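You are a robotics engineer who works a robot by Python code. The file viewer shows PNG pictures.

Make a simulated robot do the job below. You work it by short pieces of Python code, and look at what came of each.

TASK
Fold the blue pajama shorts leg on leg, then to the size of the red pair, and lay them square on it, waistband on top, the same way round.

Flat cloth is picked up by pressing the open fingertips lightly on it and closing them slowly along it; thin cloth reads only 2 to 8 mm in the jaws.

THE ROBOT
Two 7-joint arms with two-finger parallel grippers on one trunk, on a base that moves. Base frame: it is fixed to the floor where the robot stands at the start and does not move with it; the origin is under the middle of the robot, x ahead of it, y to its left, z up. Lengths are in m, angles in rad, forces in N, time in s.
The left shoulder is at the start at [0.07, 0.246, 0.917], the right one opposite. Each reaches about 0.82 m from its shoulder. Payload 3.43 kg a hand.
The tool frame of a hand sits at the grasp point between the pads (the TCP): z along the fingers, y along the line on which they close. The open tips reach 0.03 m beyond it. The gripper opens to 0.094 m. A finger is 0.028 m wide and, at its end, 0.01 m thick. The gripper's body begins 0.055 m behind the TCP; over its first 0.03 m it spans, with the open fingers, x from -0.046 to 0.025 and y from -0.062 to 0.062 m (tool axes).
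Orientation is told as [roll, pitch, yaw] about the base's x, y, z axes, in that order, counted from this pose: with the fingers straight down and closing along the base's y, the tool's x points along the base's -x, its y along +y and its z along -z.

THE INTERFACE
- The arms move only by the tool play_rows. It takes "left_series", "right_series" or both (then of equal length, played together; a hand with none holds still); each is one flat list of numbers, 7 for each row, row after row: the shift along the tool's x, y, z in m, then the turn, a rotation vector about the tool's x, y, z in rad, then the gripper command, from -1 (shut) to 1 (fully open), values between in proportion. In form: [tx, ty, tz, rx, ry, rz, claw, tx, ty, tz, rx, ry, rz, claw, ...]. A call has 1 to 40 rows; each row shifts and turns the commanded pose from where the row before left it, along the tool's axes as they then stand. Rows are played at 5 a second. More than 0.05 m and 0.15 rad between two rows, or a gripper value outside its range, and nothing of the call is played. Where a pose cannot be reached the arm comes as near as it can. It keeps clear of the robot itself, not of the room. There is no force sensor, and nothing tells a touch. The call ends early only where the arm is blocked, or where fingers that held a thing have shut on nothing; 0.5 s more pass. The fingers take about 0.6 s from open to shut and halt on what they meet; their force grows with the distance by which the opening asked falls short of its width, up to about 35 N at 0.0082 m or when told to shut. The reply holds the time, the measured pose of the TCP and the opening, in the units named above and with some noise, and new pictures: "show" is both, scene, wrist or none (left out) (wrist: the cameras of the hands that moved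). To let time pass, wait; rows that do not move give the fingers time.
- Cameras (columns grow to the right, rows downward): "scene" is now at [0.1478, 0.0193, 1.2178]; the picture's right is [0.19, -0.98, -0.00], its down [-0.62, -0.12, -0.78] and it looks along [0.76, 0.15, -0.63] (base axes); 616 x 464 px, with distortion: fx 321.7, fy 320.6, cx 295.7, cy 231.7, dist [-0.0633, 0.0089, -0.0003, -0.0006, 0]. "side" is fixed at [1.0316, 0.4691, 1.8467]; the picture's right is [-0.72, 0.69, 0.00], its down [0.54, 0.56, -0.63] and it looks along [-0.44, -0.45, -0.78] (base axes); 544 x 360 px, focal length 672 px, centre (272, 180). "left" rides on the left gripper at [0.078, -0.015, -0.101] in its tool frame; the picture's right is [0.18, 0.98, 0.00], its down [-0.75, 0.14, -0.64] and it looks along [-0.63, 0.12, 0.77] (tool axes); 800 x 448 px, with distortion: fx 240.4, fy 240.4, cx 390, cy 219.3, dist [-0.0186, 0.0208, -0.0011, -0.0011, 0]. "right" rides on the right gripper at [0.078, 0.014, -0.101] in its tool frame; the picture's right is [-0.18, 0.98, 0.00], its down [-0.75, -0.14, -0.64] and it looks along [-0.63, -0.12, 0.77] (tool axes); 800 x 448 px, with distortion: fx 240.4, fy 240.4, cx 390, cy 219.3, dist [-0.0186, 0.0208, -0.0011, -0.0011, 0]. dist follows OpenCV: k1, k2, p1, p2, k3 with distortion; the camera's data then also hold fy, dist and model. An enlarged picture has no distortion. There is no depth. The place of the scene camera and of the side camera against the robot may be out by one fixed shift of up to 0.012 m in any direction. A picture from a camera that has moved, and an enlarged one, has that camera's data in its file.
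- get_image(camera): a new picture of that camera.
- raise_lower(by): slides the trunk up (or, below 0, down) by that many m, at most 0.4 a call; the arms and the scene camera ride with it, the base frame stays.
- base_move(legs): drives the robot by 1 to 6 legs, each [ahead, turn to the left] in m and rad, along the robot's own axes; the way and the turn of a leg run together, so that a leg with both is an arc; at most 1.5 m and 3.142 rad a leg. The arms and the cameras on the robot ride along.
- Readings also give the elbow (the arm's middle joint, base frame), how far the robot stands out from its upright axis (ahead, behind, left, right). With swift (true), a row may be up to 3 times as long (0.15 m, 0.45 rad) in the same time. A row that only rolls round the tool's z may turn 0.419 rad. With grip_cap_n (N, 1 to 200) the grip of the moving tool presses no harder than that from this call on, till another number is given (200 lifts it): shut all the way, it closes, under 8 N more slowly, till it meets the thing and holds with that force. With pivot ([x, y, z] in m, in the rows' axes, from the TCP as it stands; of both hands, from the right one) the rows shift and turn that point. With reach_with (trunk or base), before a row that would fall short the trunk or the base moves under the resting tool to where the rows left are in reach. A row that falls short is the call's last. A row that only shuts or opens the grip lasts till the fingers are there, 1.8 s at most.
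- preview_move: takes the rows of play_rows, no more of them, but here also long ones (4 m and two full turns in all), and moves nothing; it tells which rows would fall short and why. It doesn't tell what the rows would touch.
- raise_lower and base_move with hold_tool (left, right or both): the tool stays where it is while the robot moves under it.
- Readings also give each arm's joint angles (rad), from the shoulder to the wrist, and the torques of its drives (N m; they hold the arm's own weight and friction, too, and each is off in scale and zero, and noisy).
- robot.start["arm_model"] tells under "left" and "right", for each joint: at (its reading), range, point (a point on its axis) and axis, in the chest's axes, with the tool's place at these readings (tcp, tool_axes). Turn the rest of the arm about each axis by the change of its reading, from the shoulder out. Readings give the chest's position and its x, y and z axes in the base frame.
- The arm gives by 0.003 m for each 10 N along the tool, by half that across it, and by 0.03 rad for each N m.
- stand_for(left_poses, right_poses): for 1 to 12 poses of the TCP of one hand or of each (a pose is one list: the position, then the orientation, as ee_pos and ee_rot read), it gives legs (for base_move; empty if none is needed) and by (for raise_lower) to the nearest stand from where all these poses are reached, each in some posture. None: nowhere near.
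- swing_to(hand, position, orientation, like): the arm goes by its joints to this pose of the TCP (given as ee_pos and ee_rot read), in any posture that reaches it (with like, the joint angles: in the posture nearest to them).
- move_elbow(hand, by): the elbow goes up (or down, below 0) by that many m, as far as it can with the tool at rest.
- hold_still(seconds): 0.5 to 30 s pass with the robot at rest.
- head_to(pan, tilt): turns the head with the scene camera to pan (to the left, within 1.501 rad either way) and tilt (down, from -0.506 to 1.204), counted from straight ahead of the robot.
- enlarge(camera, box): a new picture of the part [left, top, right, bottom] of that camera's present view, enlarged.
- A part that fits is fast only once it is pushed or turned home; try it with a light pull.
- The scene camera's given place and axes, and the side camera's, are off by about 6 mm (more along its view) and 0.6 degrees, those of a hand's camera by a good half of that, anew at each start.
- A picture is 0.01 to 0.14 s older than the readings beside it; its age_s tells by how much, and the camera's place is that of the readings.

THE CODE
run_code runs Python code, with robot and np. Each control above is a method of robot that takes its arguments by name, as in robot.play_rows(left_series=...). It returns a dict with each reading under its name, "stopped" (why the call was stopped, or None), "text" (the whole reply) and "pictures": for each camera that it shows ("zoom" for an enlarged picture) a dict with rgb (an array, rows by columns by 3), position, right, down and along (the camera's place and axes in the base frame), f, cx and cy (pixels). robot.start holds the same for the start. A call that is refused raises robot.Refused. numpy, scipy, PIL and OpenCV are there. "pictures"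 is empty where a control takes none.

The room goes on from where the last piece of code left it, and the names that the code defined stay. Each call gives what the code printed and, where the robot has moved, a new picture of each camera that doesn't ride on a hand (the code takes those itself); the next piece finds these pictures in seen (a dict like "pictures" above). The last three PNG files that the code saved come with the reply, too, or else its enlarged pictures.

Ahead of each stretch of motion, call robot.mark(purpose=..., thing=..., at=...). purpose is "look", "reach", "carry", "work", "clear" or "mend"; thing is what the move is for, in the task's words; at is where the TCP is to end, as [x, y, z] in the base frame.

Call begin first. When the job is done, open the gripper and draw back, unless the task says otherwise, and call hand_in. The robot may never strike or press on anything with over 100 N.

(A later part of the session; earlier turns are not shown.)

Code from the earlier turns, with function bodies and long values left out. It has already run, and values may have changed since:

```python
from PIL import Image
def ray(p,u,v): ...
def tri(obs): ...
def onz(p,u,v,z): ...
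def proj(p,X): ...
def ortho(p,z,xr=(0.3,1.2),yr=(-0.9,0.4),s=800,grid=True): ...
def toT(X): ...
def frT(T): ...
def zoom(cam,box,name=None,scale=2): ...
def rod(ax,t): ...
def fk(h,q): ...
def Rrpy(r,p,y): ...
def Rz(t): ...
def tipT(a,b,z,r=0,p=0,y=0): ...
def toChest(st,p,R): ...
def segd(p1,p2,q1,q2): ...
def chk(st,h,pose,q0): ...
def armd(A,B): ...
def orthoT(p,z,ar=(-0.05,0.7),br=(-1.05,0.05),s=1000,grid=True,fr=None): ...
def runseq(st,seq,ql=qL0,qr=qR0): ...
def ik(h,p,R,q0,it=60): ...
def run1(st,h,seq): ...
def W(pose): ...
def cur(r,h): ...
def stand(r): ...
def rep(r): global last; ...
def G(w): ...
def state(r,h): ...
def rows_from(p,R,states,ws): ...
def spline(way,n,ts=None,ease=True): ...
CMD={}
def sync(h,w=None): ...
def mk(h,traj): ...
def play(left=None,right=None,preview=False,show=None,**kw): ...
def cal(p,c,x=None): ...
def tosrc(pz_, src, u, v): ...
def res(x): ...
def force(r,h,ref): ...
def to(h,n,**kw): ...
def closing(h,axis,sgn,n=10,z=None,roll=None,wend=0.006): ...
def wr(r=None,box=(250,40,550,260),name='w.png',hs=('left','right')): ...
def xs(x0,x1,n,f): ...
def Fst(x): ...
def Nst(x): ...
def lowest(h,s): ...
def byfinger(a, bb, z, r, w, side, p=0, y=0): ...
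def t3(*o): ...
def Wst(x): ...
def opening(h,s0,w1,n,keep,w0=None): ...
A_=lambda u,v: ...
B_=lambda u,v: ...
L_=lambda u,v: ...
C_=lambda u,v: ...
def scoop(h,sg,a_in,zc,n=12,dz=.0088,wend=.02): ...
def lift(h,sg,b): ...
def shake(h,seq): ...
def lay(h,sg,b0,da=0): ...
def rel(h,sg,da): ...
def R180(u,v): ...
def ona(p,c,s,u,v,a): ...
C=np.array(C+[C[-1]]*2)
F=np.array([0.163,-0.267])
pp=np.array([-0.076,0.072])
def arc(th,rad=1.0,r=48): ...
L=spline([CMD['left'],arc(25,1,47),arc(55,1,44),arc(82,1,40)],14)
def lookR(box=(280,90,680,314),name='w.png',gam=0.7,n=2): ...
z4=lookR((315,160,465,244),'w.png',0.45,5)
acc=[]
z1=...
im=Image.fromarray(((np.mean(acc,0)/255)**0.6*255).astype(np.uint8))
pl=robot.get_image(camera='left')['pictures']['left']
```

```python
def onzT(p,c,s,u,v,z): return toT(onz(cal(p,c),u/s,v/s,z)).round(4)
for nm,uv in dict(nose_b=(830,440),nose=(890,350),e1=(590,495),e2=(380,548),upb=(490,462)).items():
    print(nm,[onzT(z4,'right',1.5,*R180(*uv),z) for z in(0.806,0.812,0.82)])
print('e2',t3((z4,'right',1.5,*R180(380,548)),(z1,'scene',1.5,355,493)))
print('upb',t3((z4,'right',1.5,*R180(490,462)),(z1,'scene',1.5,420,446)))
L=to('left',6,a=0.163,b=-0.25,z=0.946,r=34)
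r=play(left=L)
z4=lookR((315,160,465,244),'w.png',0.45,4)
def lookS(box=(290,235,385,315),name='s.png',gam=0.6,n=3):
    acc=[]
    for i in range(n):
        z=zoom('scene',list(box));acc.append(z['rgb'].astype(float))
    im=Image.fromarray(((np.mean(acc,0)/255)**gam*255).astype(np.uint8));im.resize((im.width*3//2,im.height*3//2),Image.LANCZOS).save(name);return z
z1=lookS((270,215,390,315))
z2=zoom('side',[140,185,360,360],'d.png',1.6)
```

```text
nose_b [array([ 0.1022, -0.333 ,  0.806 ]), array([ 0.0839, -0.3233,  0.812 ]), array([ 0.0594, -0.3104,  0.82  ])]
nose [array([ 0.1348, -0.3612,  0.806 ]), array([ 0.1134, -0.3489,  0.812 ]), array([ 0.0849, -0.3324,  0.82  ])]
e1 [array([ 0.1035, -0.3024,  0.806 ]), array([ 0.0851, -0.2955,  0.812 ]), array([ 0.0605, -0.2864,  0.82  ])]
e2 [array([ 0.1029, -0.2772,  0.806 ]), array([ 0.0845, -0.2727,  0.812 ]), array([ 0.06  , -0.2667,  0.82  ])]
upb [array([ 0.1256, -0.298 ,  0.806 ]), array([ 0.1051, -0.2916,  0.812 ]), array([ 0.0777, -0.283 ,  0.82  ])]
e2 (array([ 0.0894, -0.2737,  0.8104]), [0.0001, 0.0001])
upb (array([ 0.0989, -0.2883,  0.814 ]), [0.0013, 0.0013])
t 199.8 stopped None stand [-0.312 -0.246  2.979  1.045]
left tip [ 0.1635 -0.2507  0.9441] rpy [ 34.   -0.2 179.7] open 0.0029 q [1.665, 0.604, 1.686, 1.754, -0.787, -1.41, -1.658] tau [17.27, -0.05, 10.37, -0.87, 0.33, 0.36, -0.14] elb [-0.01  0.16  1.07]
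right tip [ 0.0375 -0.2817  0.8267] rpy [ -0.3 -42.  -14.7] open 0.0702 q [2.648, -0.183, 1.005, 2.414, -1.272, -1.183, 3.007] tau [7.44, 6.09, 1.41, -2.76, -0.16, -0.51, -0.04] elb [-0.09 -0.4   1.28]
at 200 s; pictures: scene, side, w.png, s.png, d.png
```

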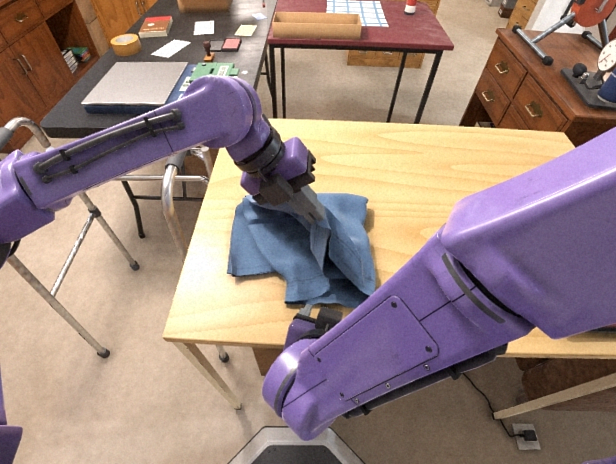

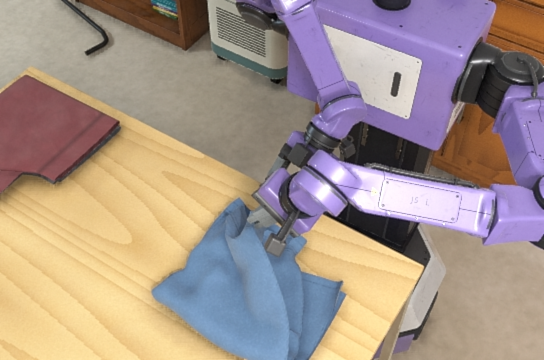

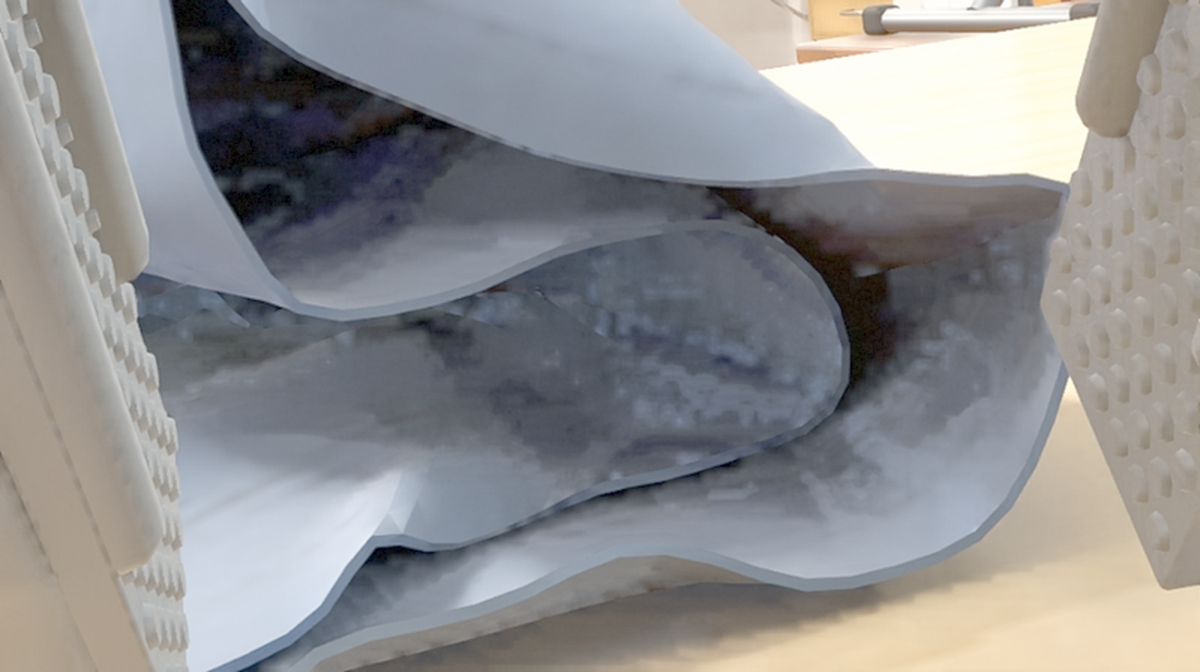

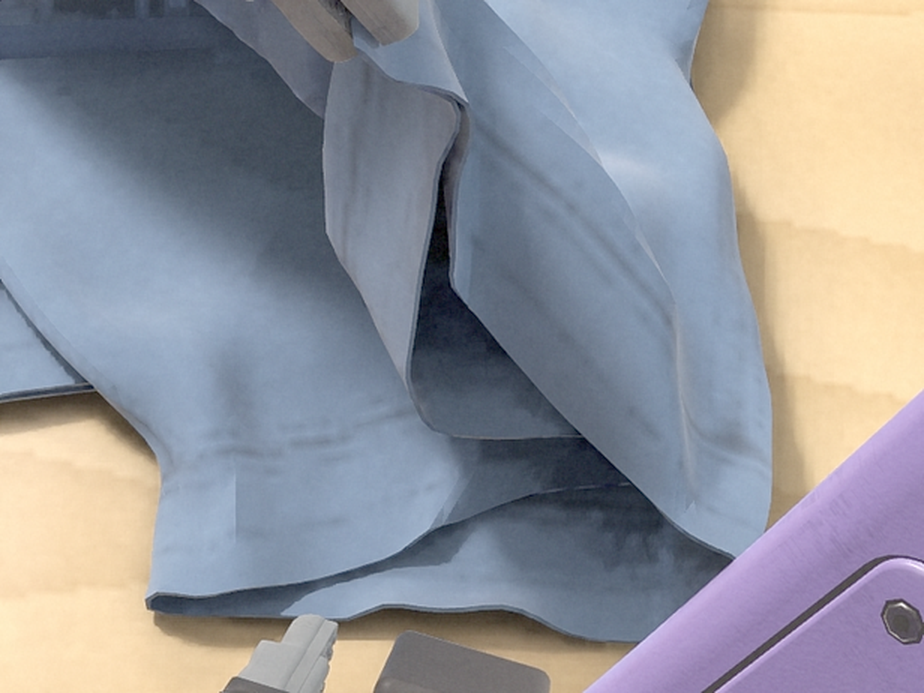

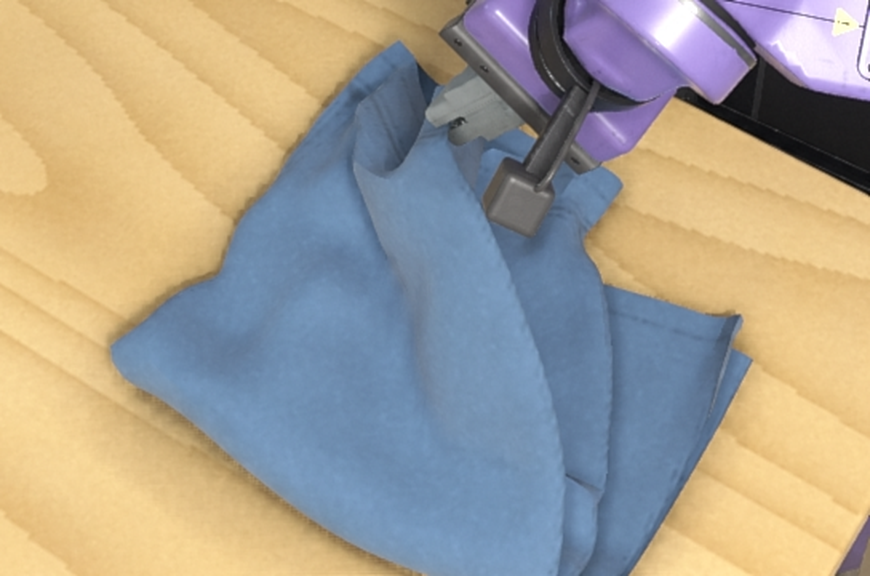

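```python
def curve3(pA,cA,sA,ptsA,pB,cB,sB,polyB):
    polyB=np.array(polyB,float);t=np.linspace(0,len(polyB)-1,60*len(polyB)//6)
    D=np.c_[np.interp(t,range(len(polyB)),polyB[:,0]),np.interp(t,range(len(polyB)),polyB[:,1])]
    for u,v in ptsA:
        res=[t3((pA,cA,sA,u,v),(pB,cB,sB,x,y)) for x,y in D];k=int(np.argmin([max(e) for _,e in res]))
        print((u,v),res[k],D[k].round())
low=[R180(*p) for p in[(325,605),(380,543),(450,545),(520,523),(595,490),(700,465),(790,435),(835,408),(847,370)]]
up=[R180(*p) for p in[(200,150),(250,250),(300,305),(345,315),(420,305),(500,280),(580,243),(690,222),(760,228),(815,275),(843,330)]]
top=[R180(*p) for p in[(230,5),(270,40),(380,95),(520,150),(680,180),(870,173),(1020,180),(1065,190)]]
bot=[R180(*p) for p in[(310,650),(440,615),(640,553),(800,583),(900,575),(980,535),(1040,430),(1065,360)]]
print('low');curve3(z1,'scene',1.5,[(440,525),(530,494),(630,485)],z4,'right',1.5,low)
print('up');curve3(z1,'scene',1.5,[(435,432),(510,438),(580,437)],z4,'right',1.5,up)
print('top');curve3(z1,'scene',1.5,[(520,370),(600,455),(680,525),(735,558)],z4,'right',1.5,top)
print('bot');curve3(z1,'scene',1.5,[(500,610),(570,637),(640,640)],z4,'right',1.5,bot)
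for a in(0.09,0.1,0.11): print(a,ona(z4,'right',1.5,*R180(847,360),a),ona(z4,'right',1.5,*R180(700,222),a))
for a in(0.05,0.06): print(a,ona(z4,'right',1.5,*R180(1065,360),a),ona(z4,'right',1.5,*R180(980,535),a))
```

```text
low
(440, 525) (array([ 0.0923, -0.277 ,  0.8093]), [0.0001, 0.0001]) [796. 128.]
(530, 494) (array([ 0.1049, -0.3014,  0.8056]), [0.0001, 0.0001]) [622. 175.]
(630, 485) (array([ 0.1095, -0.3285,  0.8052]), [0.0002, 0.0002]) [432. 230.]
up
(435, 432) (array([ 0.1068, -0.2737,  0.8331]), [0.0001, 0.0001]) [895. 366.]
(510, 438) (array([ 0.1072, -0.2933,  0.8314]), [0.0002, 0.0002]) [726. 384.]
(580, 437) (array([ 0.107 , -0.3111,  0.8342]), [0.0003, 0.0003]) [584. 436.]
top
(520, 370) (array([ 0.1164, -0.2942,  0.8503]), [0.0001, 0.0001]) [765. 555.]
(600, 455) (array([ 0.0981, -0.3152,  0.8408]), [0.0001, 0.0001]) [522. 492.]
(680, 525) (array([ 0.08  , -0.3347,  0.8395]), [0.0003, 0.0003]) [283. 497.]
(735, 558) (array([ 0.0735, -0.348 ,  0.8364]), [0.0001, 0.0001]) [143. 484.]
bot
(500, 610) (array([ 0.0682, -0.2923,  0.8107]), [0.0001, 0.0001]) [570. 116.]
(570, 637) (array([ 0.0646, -0.3109,  0.8046]), [0.0002, 0.0002]) [372.  91.]
(640, 640) (array([ 0.0649, -0.3287,  0.8047]), [0.0001, 0.0001]) [223. 135.]
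0.09 [ 0.09   -0.3297  0.8186] [ 0.09   -0.3137  0.8371]
0.1 [ 0.1    -0.3351  0.8158] [ 0.1    -0.3183  0.8353]
0.11 [ 0.11   -0.3406  0.813 ] [ 0.11   -0.3229  0.8335]
0.05 [ 0.05   -0.3304  0.8252] [ 0.05   -0.3195  0.811 ]
0.06 [ 0.06   -0.3374  0.8221] [ 0.06   -0.3258  0.8069]
at 200 s; pictures: none, as the robot has not moved
```

```python
R=tipT(0,0,0,0,-47,-18)[1];print(R.round(2))
# side=-1 : right finger (y points left)
def rf(a,b,z,w,p=-47,y=-18): return byfinger(a,b,z,0,w,-1,p,y)
w0=rf(0.050,-0.328,0.821,0.04,-45,-17);w1=rf(0.078,-0.334,0.819,0.032);w2=rf(0.098,-0.347,0.8175,0.032);w3=rf(0.122,-0.351,0.8175,0.032)
Ra=spline([CMD['right'],w0,w1,w2],11,ts=[0,.35,.68,1])
print(w2,w3,lowest('right',w3))
play(right=np.vstack([Ra,spline([w2,w3],4)]),preview=True)
```

```text
[[-0.65  0.31  0.7 ]
 [ 0.21  0.95 -0.23]
 [-0.73  0.   -0.68]]
[  0.1029  -0.3318   0.8175   0.     -47.     -18.       0.032 ] [  0.1269  -0.3358   0.8175   0.     -47.     -18.       0.032 ] [np.float64(0.8073), np.float64(0.8572), np.float64(0.8213)]
right n 15 max step 0.010 rot 0.017
right hand would fall short: row 3, 4, 5, 6 (row 3: the arm would meet the robot's body; short by 0.004 m and 0.0 rad; another posture of the arm reaches the last pose; with reach_with the robot looks for a place from which the rows are in reach)
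at 200 s; pictures: scene, side
```

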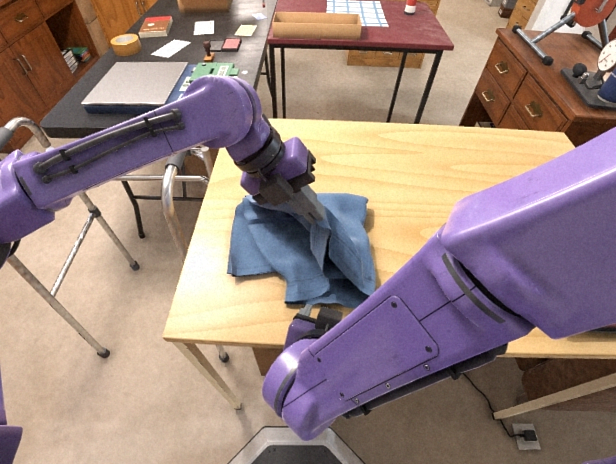

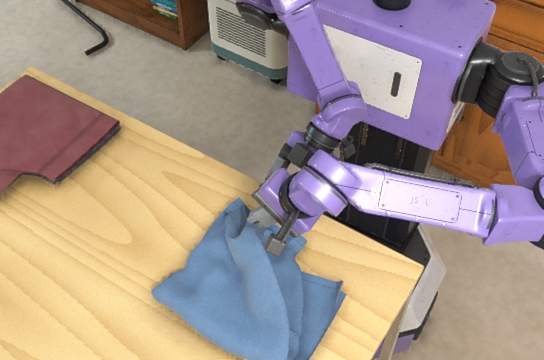

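```python
for (p0,y0,p1,y1,p2,y2) in[(-41,-18,-44,-20,-46,-20),(-40,-20,-42,-22,-46,-22)]:
    w0=rf(0.052,-0.326,0.821,0.04,p0,y0);w1=rf(0.078,-0.334,0.819,0.032,p1,y1);w2=rf(0.098,-0.347,0.8175,0.032,p2,y2);w3=rf(0.122,-0.351,0.8175,0.032,p2,y2)
    Ra=spline([CMD['right'],w0,w1,w2],11,ts=[0,.35,.68,1])
    r=play(right=np.vstack([Ra,spline([w2,w3],4),spline([w3,w3+[-.045,-.01,0,0,3,0,0]],4)]),preview=True)
    if 'every row' in r['text']: break
```

```text
right n 19 max step 0.014 rot 0.027
every row is in reach
at 200 s; pictures: scene, side
```

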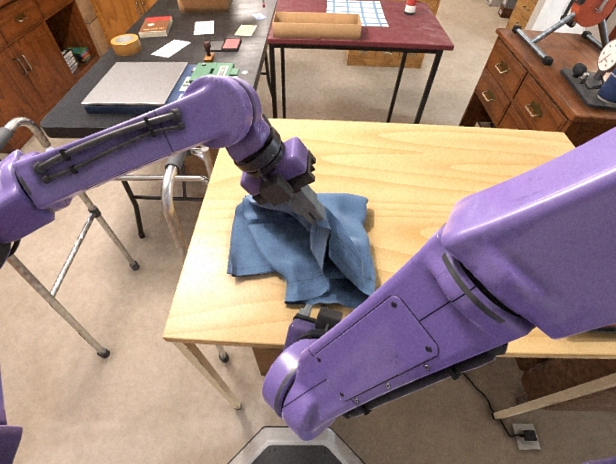

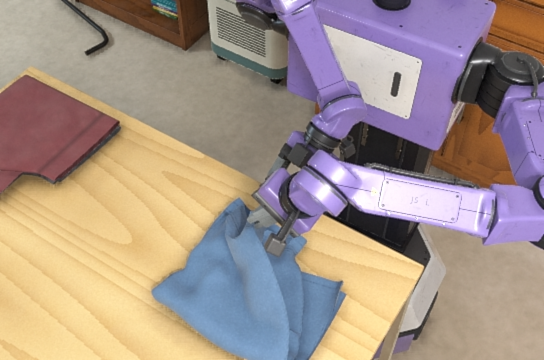

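```python
robot.mark(purpose='mend',thing='inner waistband layer of the blue pajama shorts',at=list(frT(tipT(*w3[:6])[0])))
r=play(right=Ra)
z4=lookR((300,120,540,254),'w.png',0.5,3)
z2=zoom('side',[140,185,360,360],'d.png',1.6)
```

```text
t 202.4 stopped None stand [-0.312 -0.246  2.979  1.046]
left tip [ 0.1635 -0.2508  0.9444] rpy [ 34.1  -0.2 179.8] open 0.0029 q [1.663, 0.604, 1.686, 1.754, -0.789, -1.408, -1.66] tau [16.35, 0.25, 9.96, -0.64, 0.17, 0.54, -0.04] elb [-0.01  0.16  1.07]
right tip [ 0.1023 -0.3298  0.8168] rpy [ -0.5 -45.7 -19.5] open 0.0324 q [2.704, -0.281, 0.744, 2.374, -1.452, -0.967, 3.004] tau [8.81, 5.37, -0.38, -3.02, -0.06, -0.53, -0.09] elb [-0.1  -0.38  1.28]
at 203 s; pictures: scene, side, w.png, d.png
```

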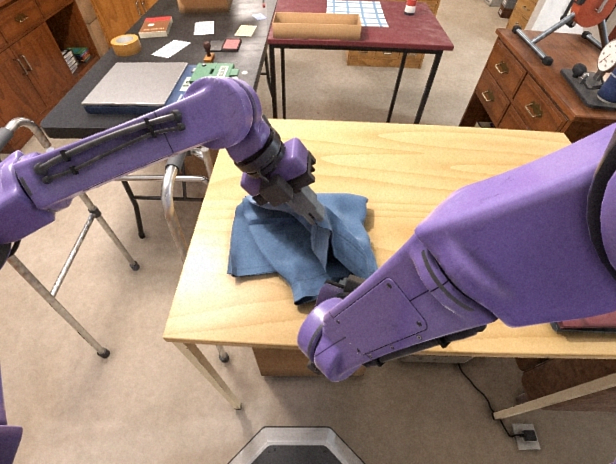

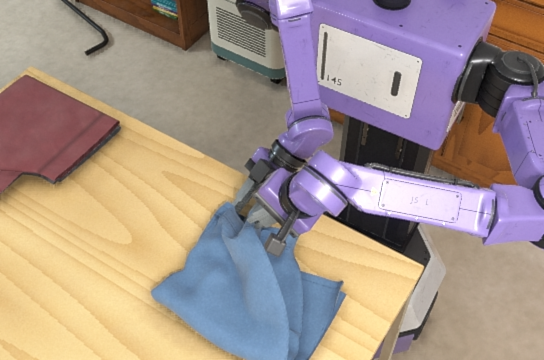

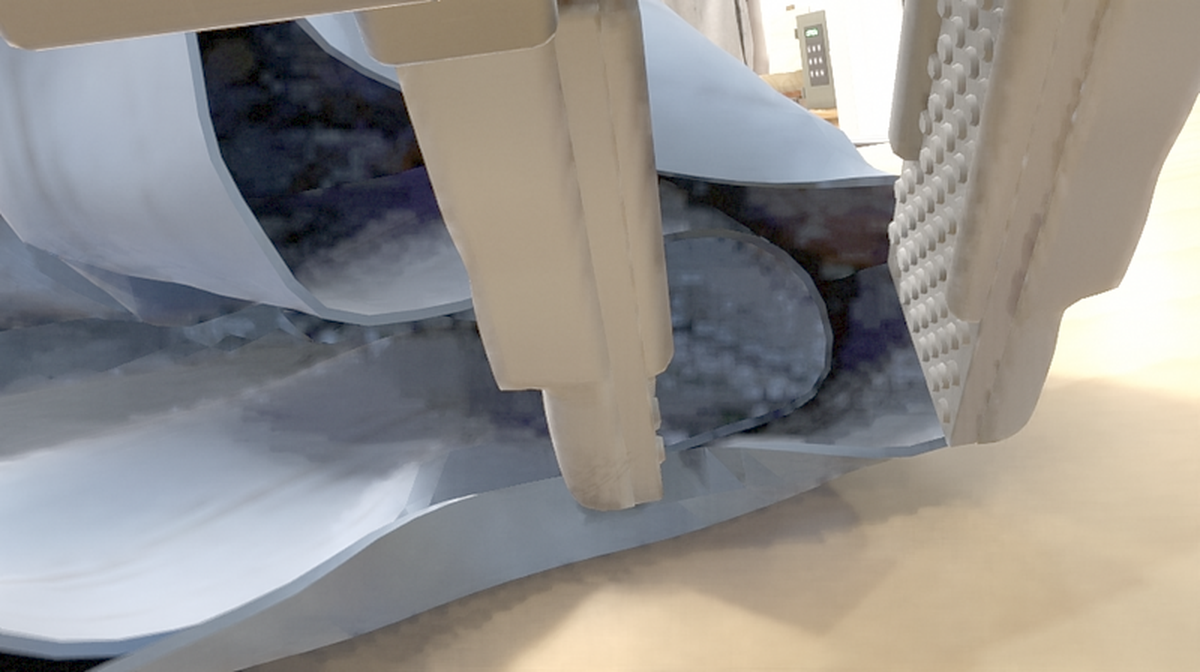

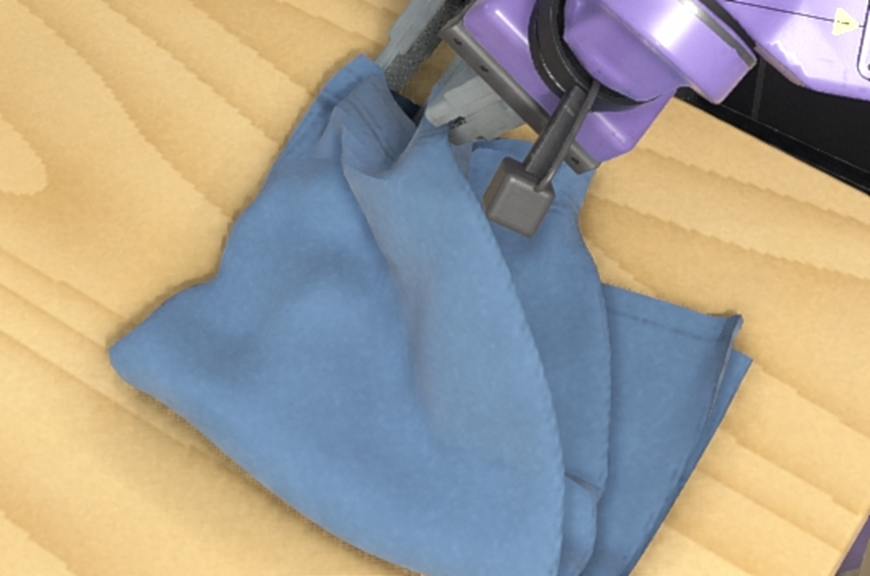

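```python
print('cam',toT(cal(z4,'right')['position']))
def projT(p,c,s,X,rot=False):
    uv=proj(cal(p,c),np.array([frT(x) for x in np.atleast_2d(X)]))*s
    return (np.array([1200,672])-uv if rot else uv).round()
print('old inner pts',projT(z4,'right',1.5,[[0.11,-0.3406,0.813],[0.1072,-0.2933,0.8314],[0.107,-0.3111,0.8342],[0.1068,-0.2737,0.8331],[0.1095,-0.3285,0.8052]],True))
p,R=tipT(*state(last,'right'));w=last['right_opening']
for sg in(1,-1):
    for x in(.01,-.01):
        X=p+R@np.array([x,sg*w/2,.03]);print(sg,x,X.round(4),projT(z4,'right',1.5,X,True))
for nm,uv in dict(nose=(830,330),ctop=(720,230),upb=(370,320),botedge=(600,468),botedge2=(850,452),top=(800,185)).items():
    print(nm,[ona(z4,'right',1.5,*R180(*uv),a) for a in(0.105,0.115,0.125,0.135)])
z1=lookS((270,215,390,315))
z6=zoom('left',[200,30,480,230],'w3.png',1.2)
print('S',[onzT(z2,'side',1.6,362,55,z) for z in(0.82,0.835,0.845)])
```

```text
cam [-0.0271 -0.2647  0.8512]
old inner pts [[822. 360.]
 [453. 296.]
 [599. 244.]
 [265. 317.]
 [751. 441.]]
1 0.01 [ 0.1013 -0.3122  0.8095] [[655. 455.]]
1 -0.01 [ 0.1144 -0.3169  0.8238] [[634. 313.]]
-1 0.01 [ 0.0902 -0.3427  0.8097] [[924. 409.]]
-1 -0.01 [ 0.1034 -0.3474  0.824 ] [[882. 274.]]
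nose [array([ 0.105 , -0.3396,  0.818 ]), array([ 0.115 , -0.3453,  0.8155]), array([ 0.125 , -0.3509,  0.813 ]), array([ 0.135 , -0.3566,  0.8105])]
ctop [array([ 0.105 , -0.326 ,  0.8334]), array([ 0.115 , -0.3306,  0.8321]), array([ 0.125 , -0.3353,  0.8307]), array([ 0.135 , -0.3399,  0.8294])]
upb [array([ 0.105 , -0.2838,  0.8309]), array([ 0.115 , -0.2852,  0.8294]), array([ 0.125 , -0.2867,  0.8279]), array([ 0.135 , -0.2881,  0.8263])]
botedge [array([ 0.105 , -0.3067,  0.8085]), array([ 0.115 , -0.3099,  0.8053]), array([ 0.125, -0.313,  0.802]), array([ 0.135 , -0.3162,  0.7988])]
botedge2 [array([ 0.105 , -0.3403,  0.8017]), array([ 0.115 , -0.346 ,  0.7979]), array([ 0.125 , -0.3517,  0.7942]), array([ 0.135 , -0.3575,  0.7904])]
top [array([ 0.105 , -0.3379,  0.8371]), array([ 0.115 , -0.3434,  0.8361]), array([ 0.125 , -0.3489,  0.835 ]), array([ 0.135 , -0.3545,  0.8339])]
S [array([ 0.0862, -0.3708,  0.82  ]), array([ 0.095 , -0.3636,  0.835 ]), array([ 0.1008, -0.3589,  0.845 ])]
at 203 s; pictures: s.png, w3.png
```

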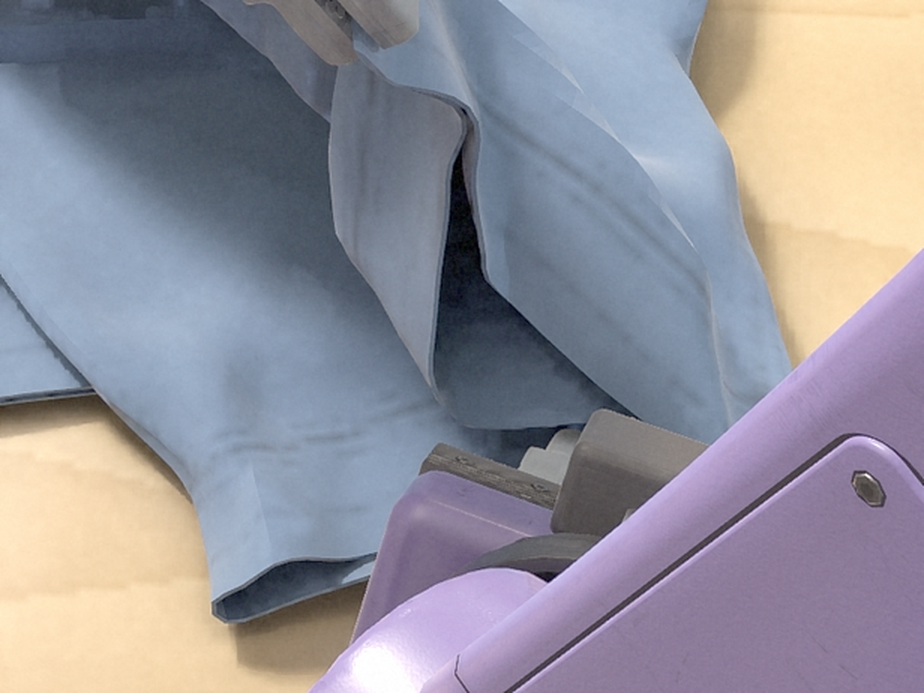

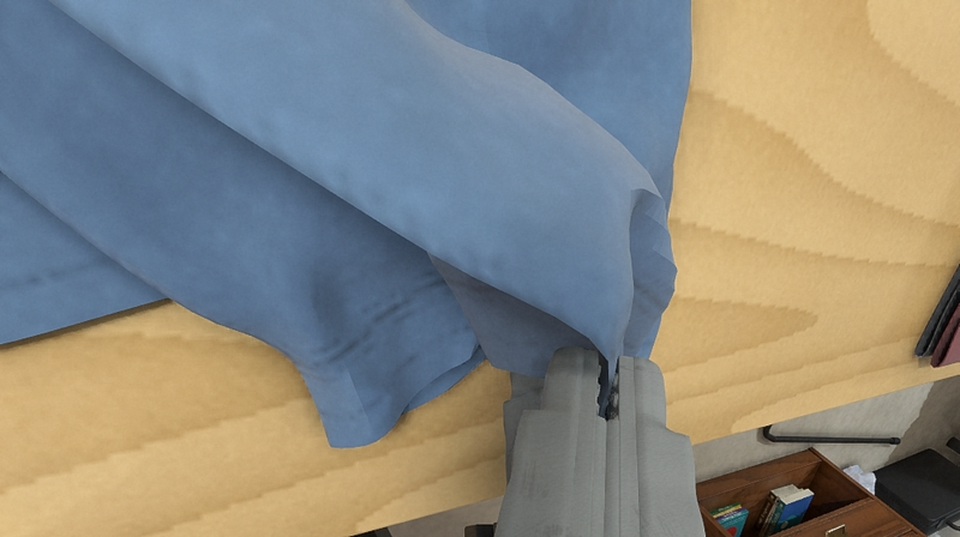

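```python
wa=rf(0.098,-0.347,0.828,0.032,-46,-19);w3=rf(0.117,-0.352,0.8205,0.032,-47,-17)
r=play(right=spline([CMD['right'],wa,w3],7,ts=[0,.35,1]))
z4=lookR((300,120,540,254),'w.png',0.45,4)
z2=zoom('side',[140,185,360,360],'d.png',1.6)
```

```text
t 204.6 stopped None stand [-0.312 -0.246  2.979  1.046]
left tip [ 0.1638 -0.2507  0.9443] rpy [ 34.1  -0.2 179.8] open 0.0029 q [1.663, 0.604, 1.686, 1.754, -0.787, -1.408, -1.66] tau [16.82, 0.24, 10.26, -0.74, 0.26, 0.43, -0.05] elb [-0.01  0.16  1.07]
right tip [ 0.1209 -0.3351  0.8192] rpy [  0.  -46.7 -17.2] open 0.0324 q [2.601, -0.147, 0.7, 2.374, -1.571, -1.087, 3.002] tau [9.6, 4.79, 0.78, -2.96, -0.25, -0.49, -0.08] elb [-0.07 -0.42  1.28]
at 205 s; pictures: scene, side, w.png, d.png
```

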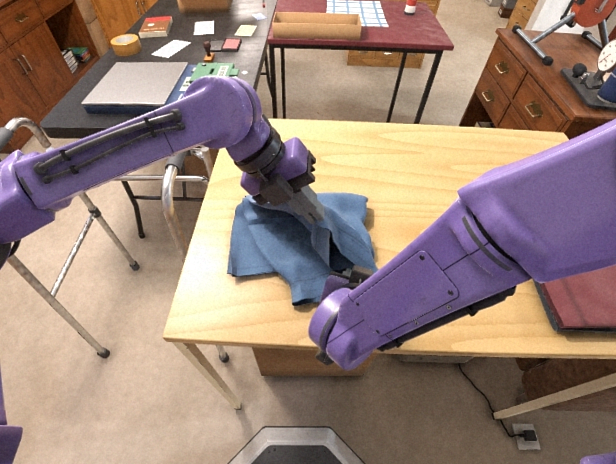

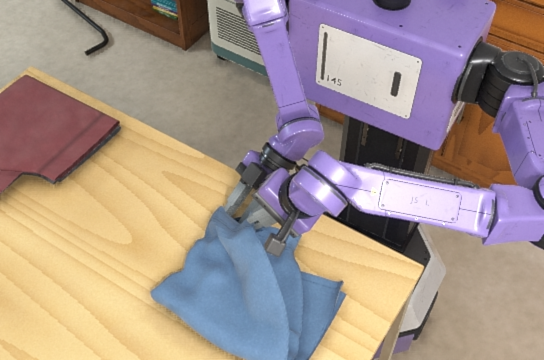

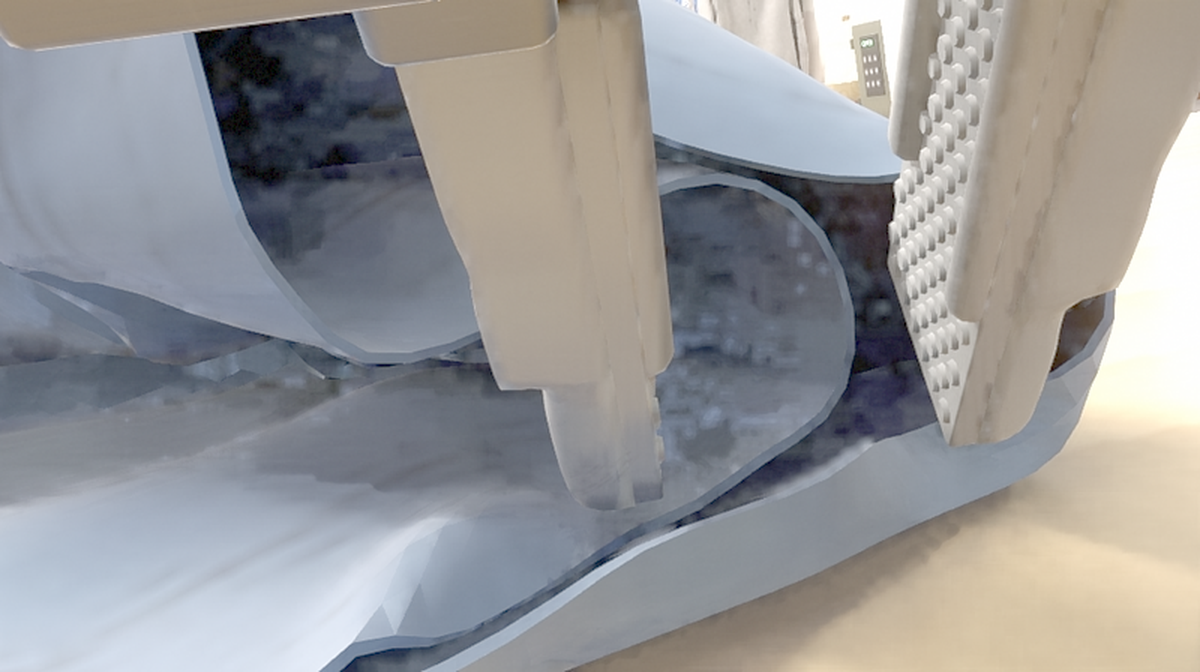

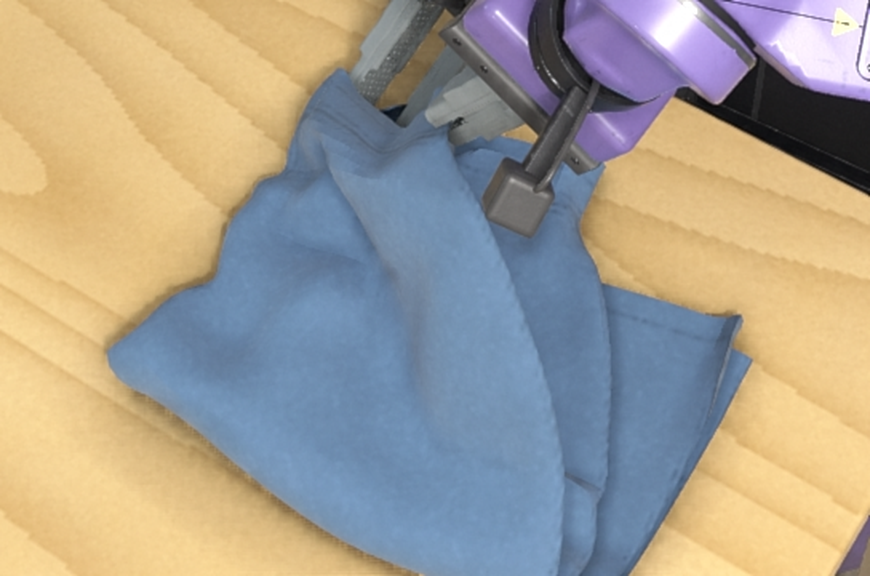

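```python
print('cam',toT(cal(z4,'right')['position']))
print('old inner pts',projT(z4,'right',1.5,[[0.108,-0.341,0.816],[0.11,-0.328,0.833],[0.1068,-0.284,0.831],[0.1095,-0.3285,0.8052],[0.1049,-0.3014,0.8056]],True))
p,R=tipT(*state(last,'right'));w=last['right_opening']
for sg in(1,-1):
    for x in(.014,-.014):
        X=p+R@np.array([x,sg*w/2,.03]);print(sg,x,X.round(4),projT(z4,'right',1.5,X,True))
for nm,uv in dict(nose=(852,330),ctop=(725,178),upb=(385,358),lowedge=(660,520),low2=(800,435),top=(850,180)).items():
    print(nm,[ona(z4,'right',1.5,*R180(*uv),a) for a in(0.105,0.115,0.125,0.135)])
z1=lookS((270,215,390,315))
```

```text
cam [-0.0122 -0.2761  0.8515]
old inner pts [[870. 392.]
 [741. 266.]
 [336. 374.]
 [780. 508.]
 [559. 586.]]
1 0.014 [ 0.1165 -0.3168  0.809 ] [[658. 486.]]
1 -0.014 [ 0.1348 -0.3225  0.8294] [[628. 287.]]
-1 0.014 [ 0.1069 -0.3478  0.809 ] [[932. 438.]]
-1 -0.014 [ 0.1252 -0.3534  0.8294] [[872. 250.]]
nose [array([ 0.105 , -0.3382,  0.8242]), array([ 0.115 , -0.3435,  0.8219]), array([ 0.125 , -0.3488,  0.8196]), array([ 0.135 , -0.3541,  0.8172])]
ctop [array([ 0.105 , -0.3254,  0.8434]), array([ 0.115 , -0.3296,  0.8427]), array([ 0.125 , -0.3338,  0.842 ]), array([ 0.135 , -0.3381,  0.8413])]
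upb [array([ 0.105 , -0.2884,  0.8318]), array([ 0.115 , -0.2894,  0.8301]), array([ 0.125 , -0.2905,  0.8285]), array([ 0.135 , -0.2915,  0.8268])]
lowedge [array([ 0.105 , -0.3129,  0.8093]), array([ 0.115 , -0.316 ,  0.8057]), array([ 0.125 , -0.3191,  0.8021]), array([ 0.135 , -0.3223,  0.7985])]
low2 [array([ 0.105 , -0.3301,  0.8141]), array([ 0.115 , -0.3347,  0.811 ]), array([ 0.125 , -0.3393,  0.8078]), array([ 0.135 , -0.3439,  0.8046])]
top [array([ 0.105 , -0.3404,  0.8409]), array([ 0.115 , -0.3459,  0.8399]), array([ 0.125 , -0.3514,  0.839 ]), array([ 0.135 , -0.3569,  0.8381])]
at 205 s; pictures: s.png
```

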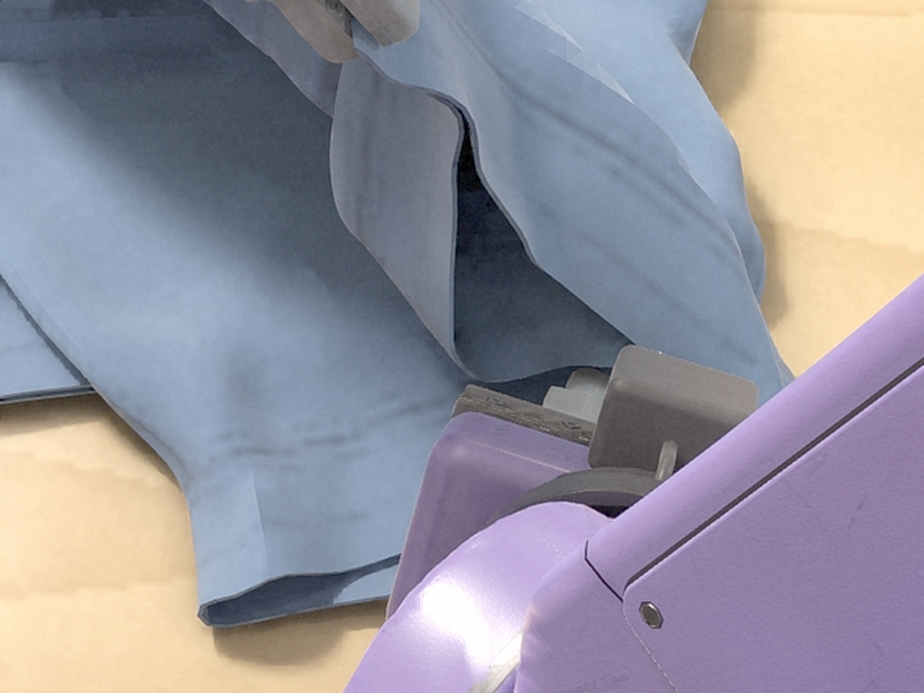

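```python
C=to('right',6,a=0.1275,b=-0.343,w=0.0);C=np.vstack([C,C[-1],C[-1]])
r=play(right=C)
z4=lookR((300,120,540,254),'w.png',0.45,4)
```

```text
t 207.1 stopped None stand [-0.312 -0.246  2.979  1.046]
left tip [ 0.1638 -0.2507  0.9443] rpy [ 34.1  -0.2 179.8] open 0.0029 q [1.663, 0.604, 1.686, 1.754, -0.787, -1.408, -1.66] tau [16.74, 0.32, 10.47, -0.56, 0.19, 0.39, -0.12] elb [-0.01  0.16  1.07]
right tip [ 0.1261 -0.3412  0.8198] rpy [ -0.5 -46.7 -16.6] open 0.0014 q [2.601, -0.133, 0.675, 2.375, -1.595, -1.075, 2.988] tau [9.57, 4.05, 0.94, -2.87, -0.15, -0.6, -0.07] elb [-0.07 -0.42  1.28]
at 207 s; pictures: scene, side, w.png
```

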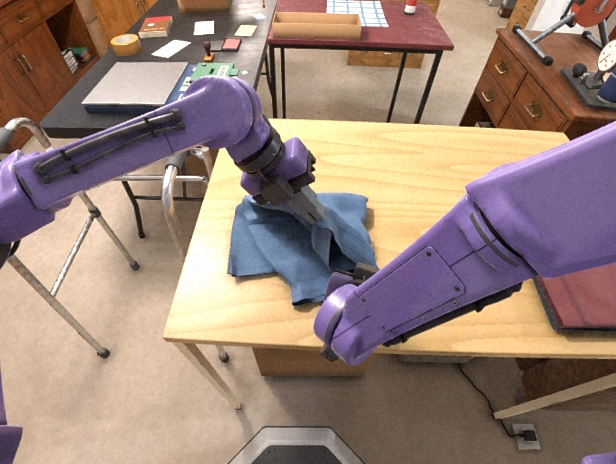

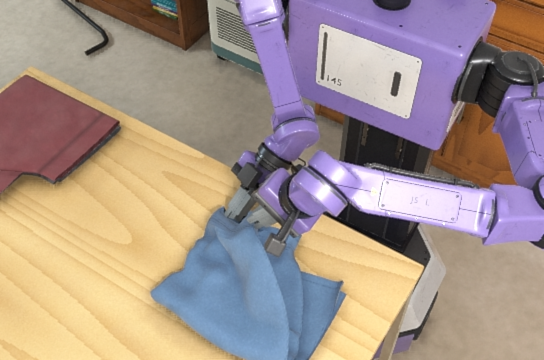

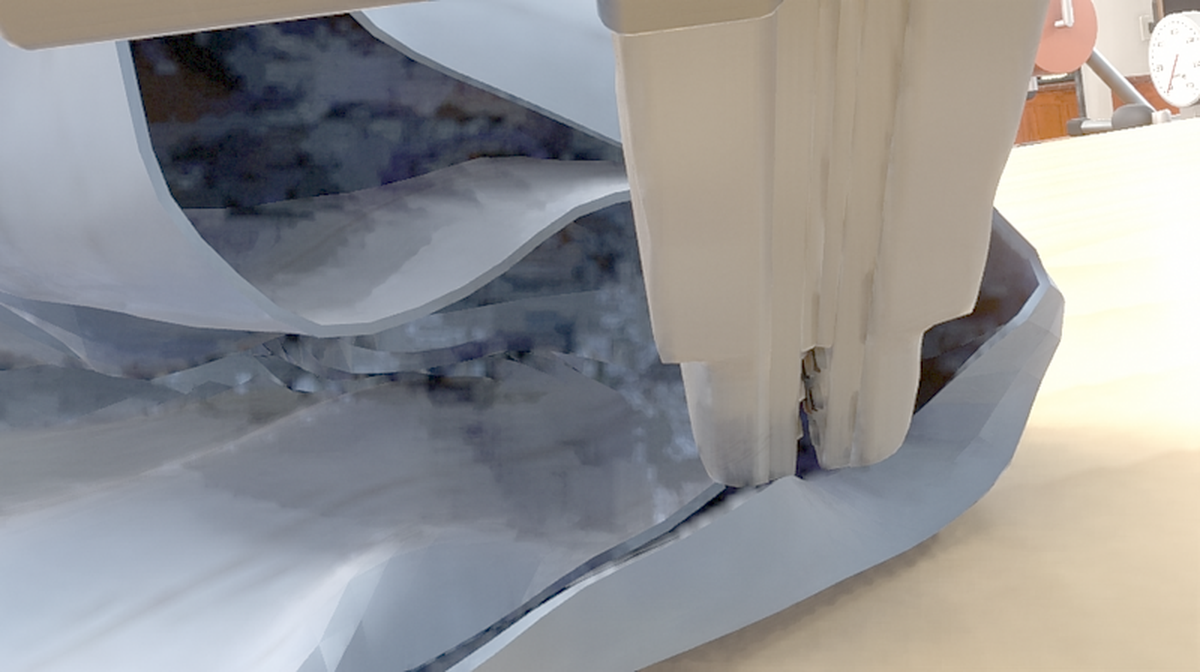

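```python
P=to('right',10,a=0.074,b=-0.358,z=0.823,p=-38,y=-22)
r=play(right=P,preview=True)
if 'every row' in r['text']:
    robot.mark(purpose='mend',thing='inner waistband layer of the blue pajama shorts',at=list(frT(tipT(*P[-1][:6])[0])))
    r=play(right=P)
    z4=lookR((280,90,680,314),'w.png',0.5,3)
    z2=zoom('side',[140,185,360,360],'d.png',1.6)
    z1=lookS((210,170,400,320),gam=0.9,n=1)
```

```text
right n 10 max step 0.007 rot 0.023
every row is in reach
t 209.6 stopped None stand [-0.312 -0.246  2.979  1.046]
left tip [ 0.1639 -0.2508  0.9442] rpy [ 34.1  -0.2 179.8] open 0.0029 q [1.663, 0.604, 1.686, 1.754, -0.789, -1.408, -1.66] tau [17.03, 0.01, 10.19, -0.51, 0.16, 0.48, -0.1] elb [-0.01  0.16  1.07]
right tip [ 0.0735 -0.3562  0.8223] rpy [ -0.4 -37.9 -21.8] open 0.0014 q [2.667, -0.009, 0.744, 2.485, -1.407, -1.031, 2.892] tau [8.33, 3.8, 1.01, -2.7, 0.15, -0.37, -0.06] elb [-0.08 -0.46  1.29]
at 210 s; pictures: scene, side, w.png, d.png, s.png
```

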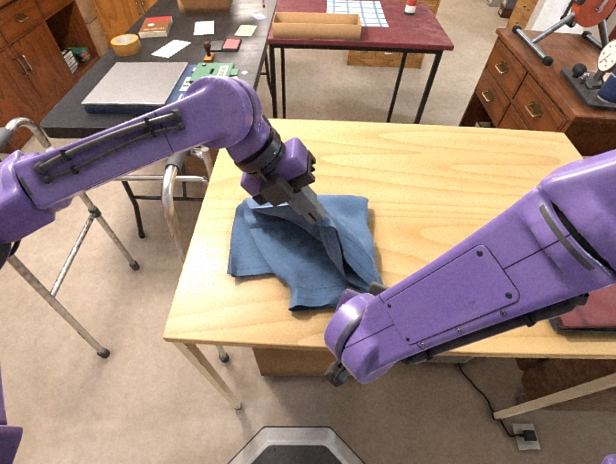

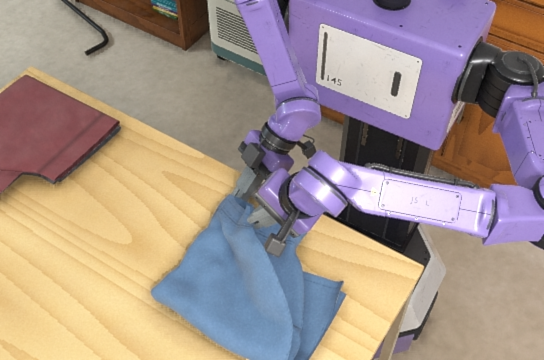

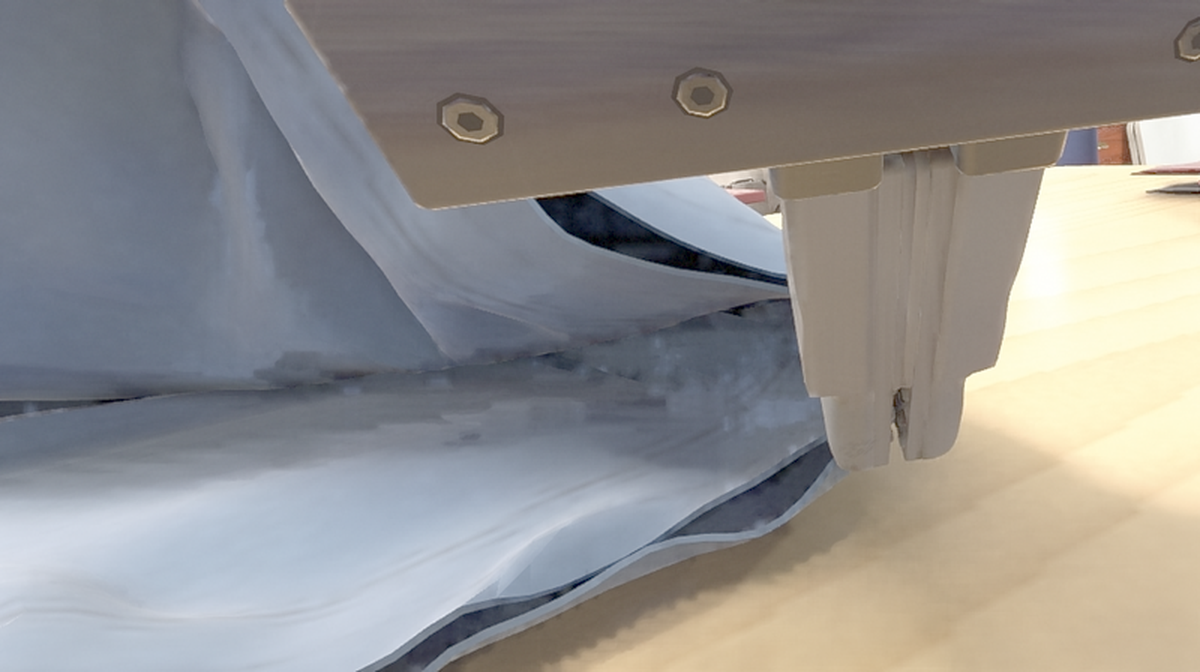

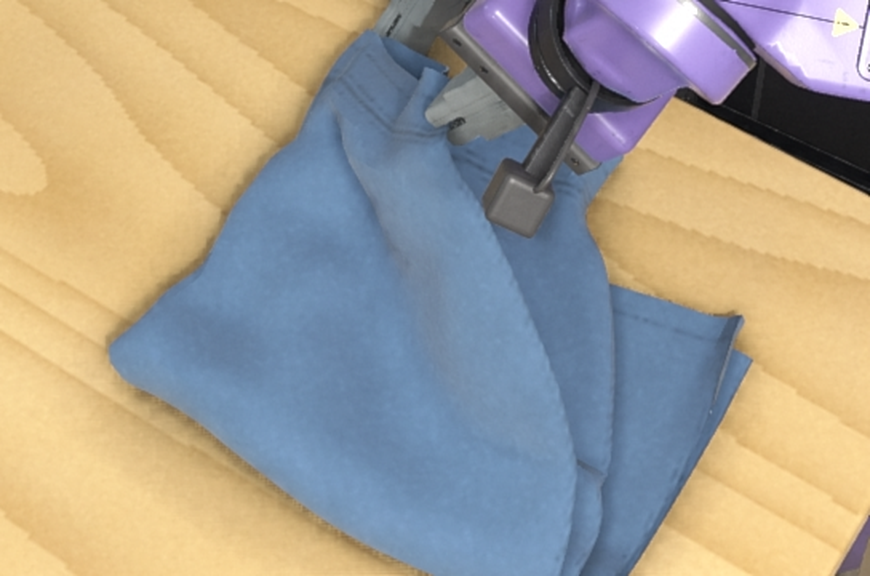

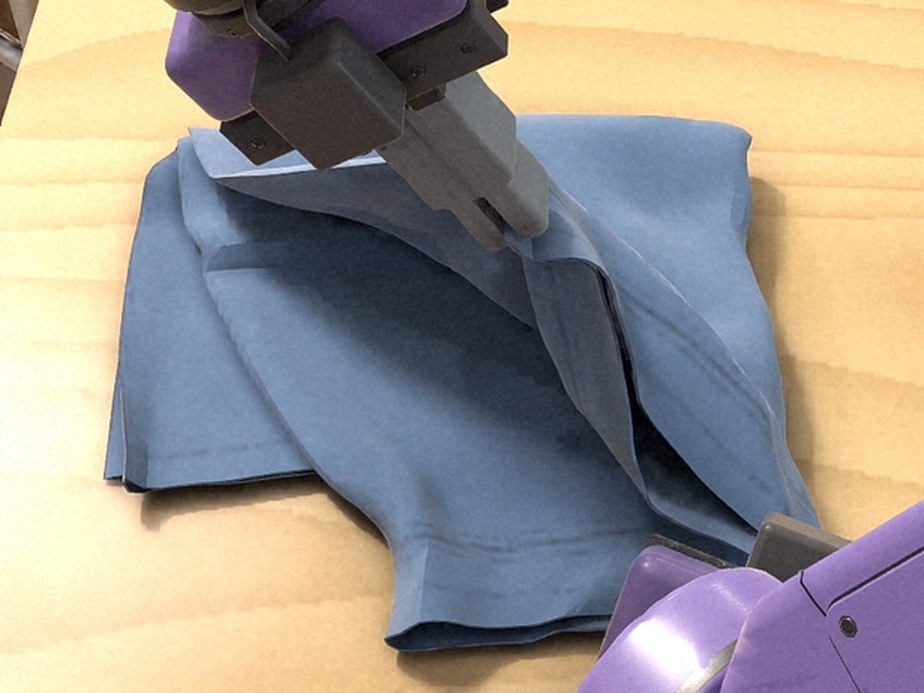

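```python
print('Uc',onzT(z1,'scene',1.5,386,640,0.808),'nose',onzT(z1,'scene',1.5,600,114,0.82),onzT(z1,'scene',1.5,750,140,0.82),onzT(z1,'scene',1.5,190,128,0.82))
L=spline([CMD['left'],[0.125,-0.232,0.915,40,0,-180,0],[0.088,-0.212,0.862,46,0,-180,0],[0.074,-0.206,0.819,48,0,-180,0]],14)
P=to('right',14,a=0.060,b=-0.362,z=0.818,p=-34,y=-22)
r=play(left=L,right=P,preview=True)
if 'every row' in r['text']:
    robot.mark(purpose='mend',thing='top waistband corner of the blue pajama shorts',at=list(frT(tipT(*L[-1][:6])[0])))
    r=play(left=L,right=P)
    z4=lookR((330,90,730,314),'w.png',0.5,3)
    z2=zoom('side',[140,185,360,360],'d.png',1.6)
    z1=lookS((210,170,400,320),gam=0.9,n=1)
```

```text
Uc [ 0.0544 -0.2093  0.808 ] nose [ 0.3294 -0.2953  0.82  ] [ 0.3161 -0.3675  0.82  ] [ 0.3083 -0.0957  0.82  ]
left n 14 max step 0.021 rot 0.033
right n 14 max step 0.001 rot 0.006
every row is in reach
t 212.8 stopped None stand [-0.312 -0.246  2.979  1.046]
left tip [ 0.0746 -0.207   0.8175] rpy [  47.7    0.  -179.9] open 0.0029 q [1.232, 1.021, 1.67, 2.189, -1.112, -0.927, -1.981] tau [12.73, 1.45, 8.15, 2.13, 0.32, 0.54, -0.12] elb [-0.1   0.24  0.99]
right tip [ 0.0606 -0.3591  0.8172] rpy [ -0.7 -34.2 -21.5] open 0.0014 q [2.663, 0.037, 0.74, 2.508, -1.388, -0.998, 2.838] tau [8.35, 3.12, 1.51, -2.39, 0.03, -0.42, -0.01] elb [-0.08 -0.47  1.29]
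at 213 s; pictures: scene, side, w.png, d.png, s.png
```

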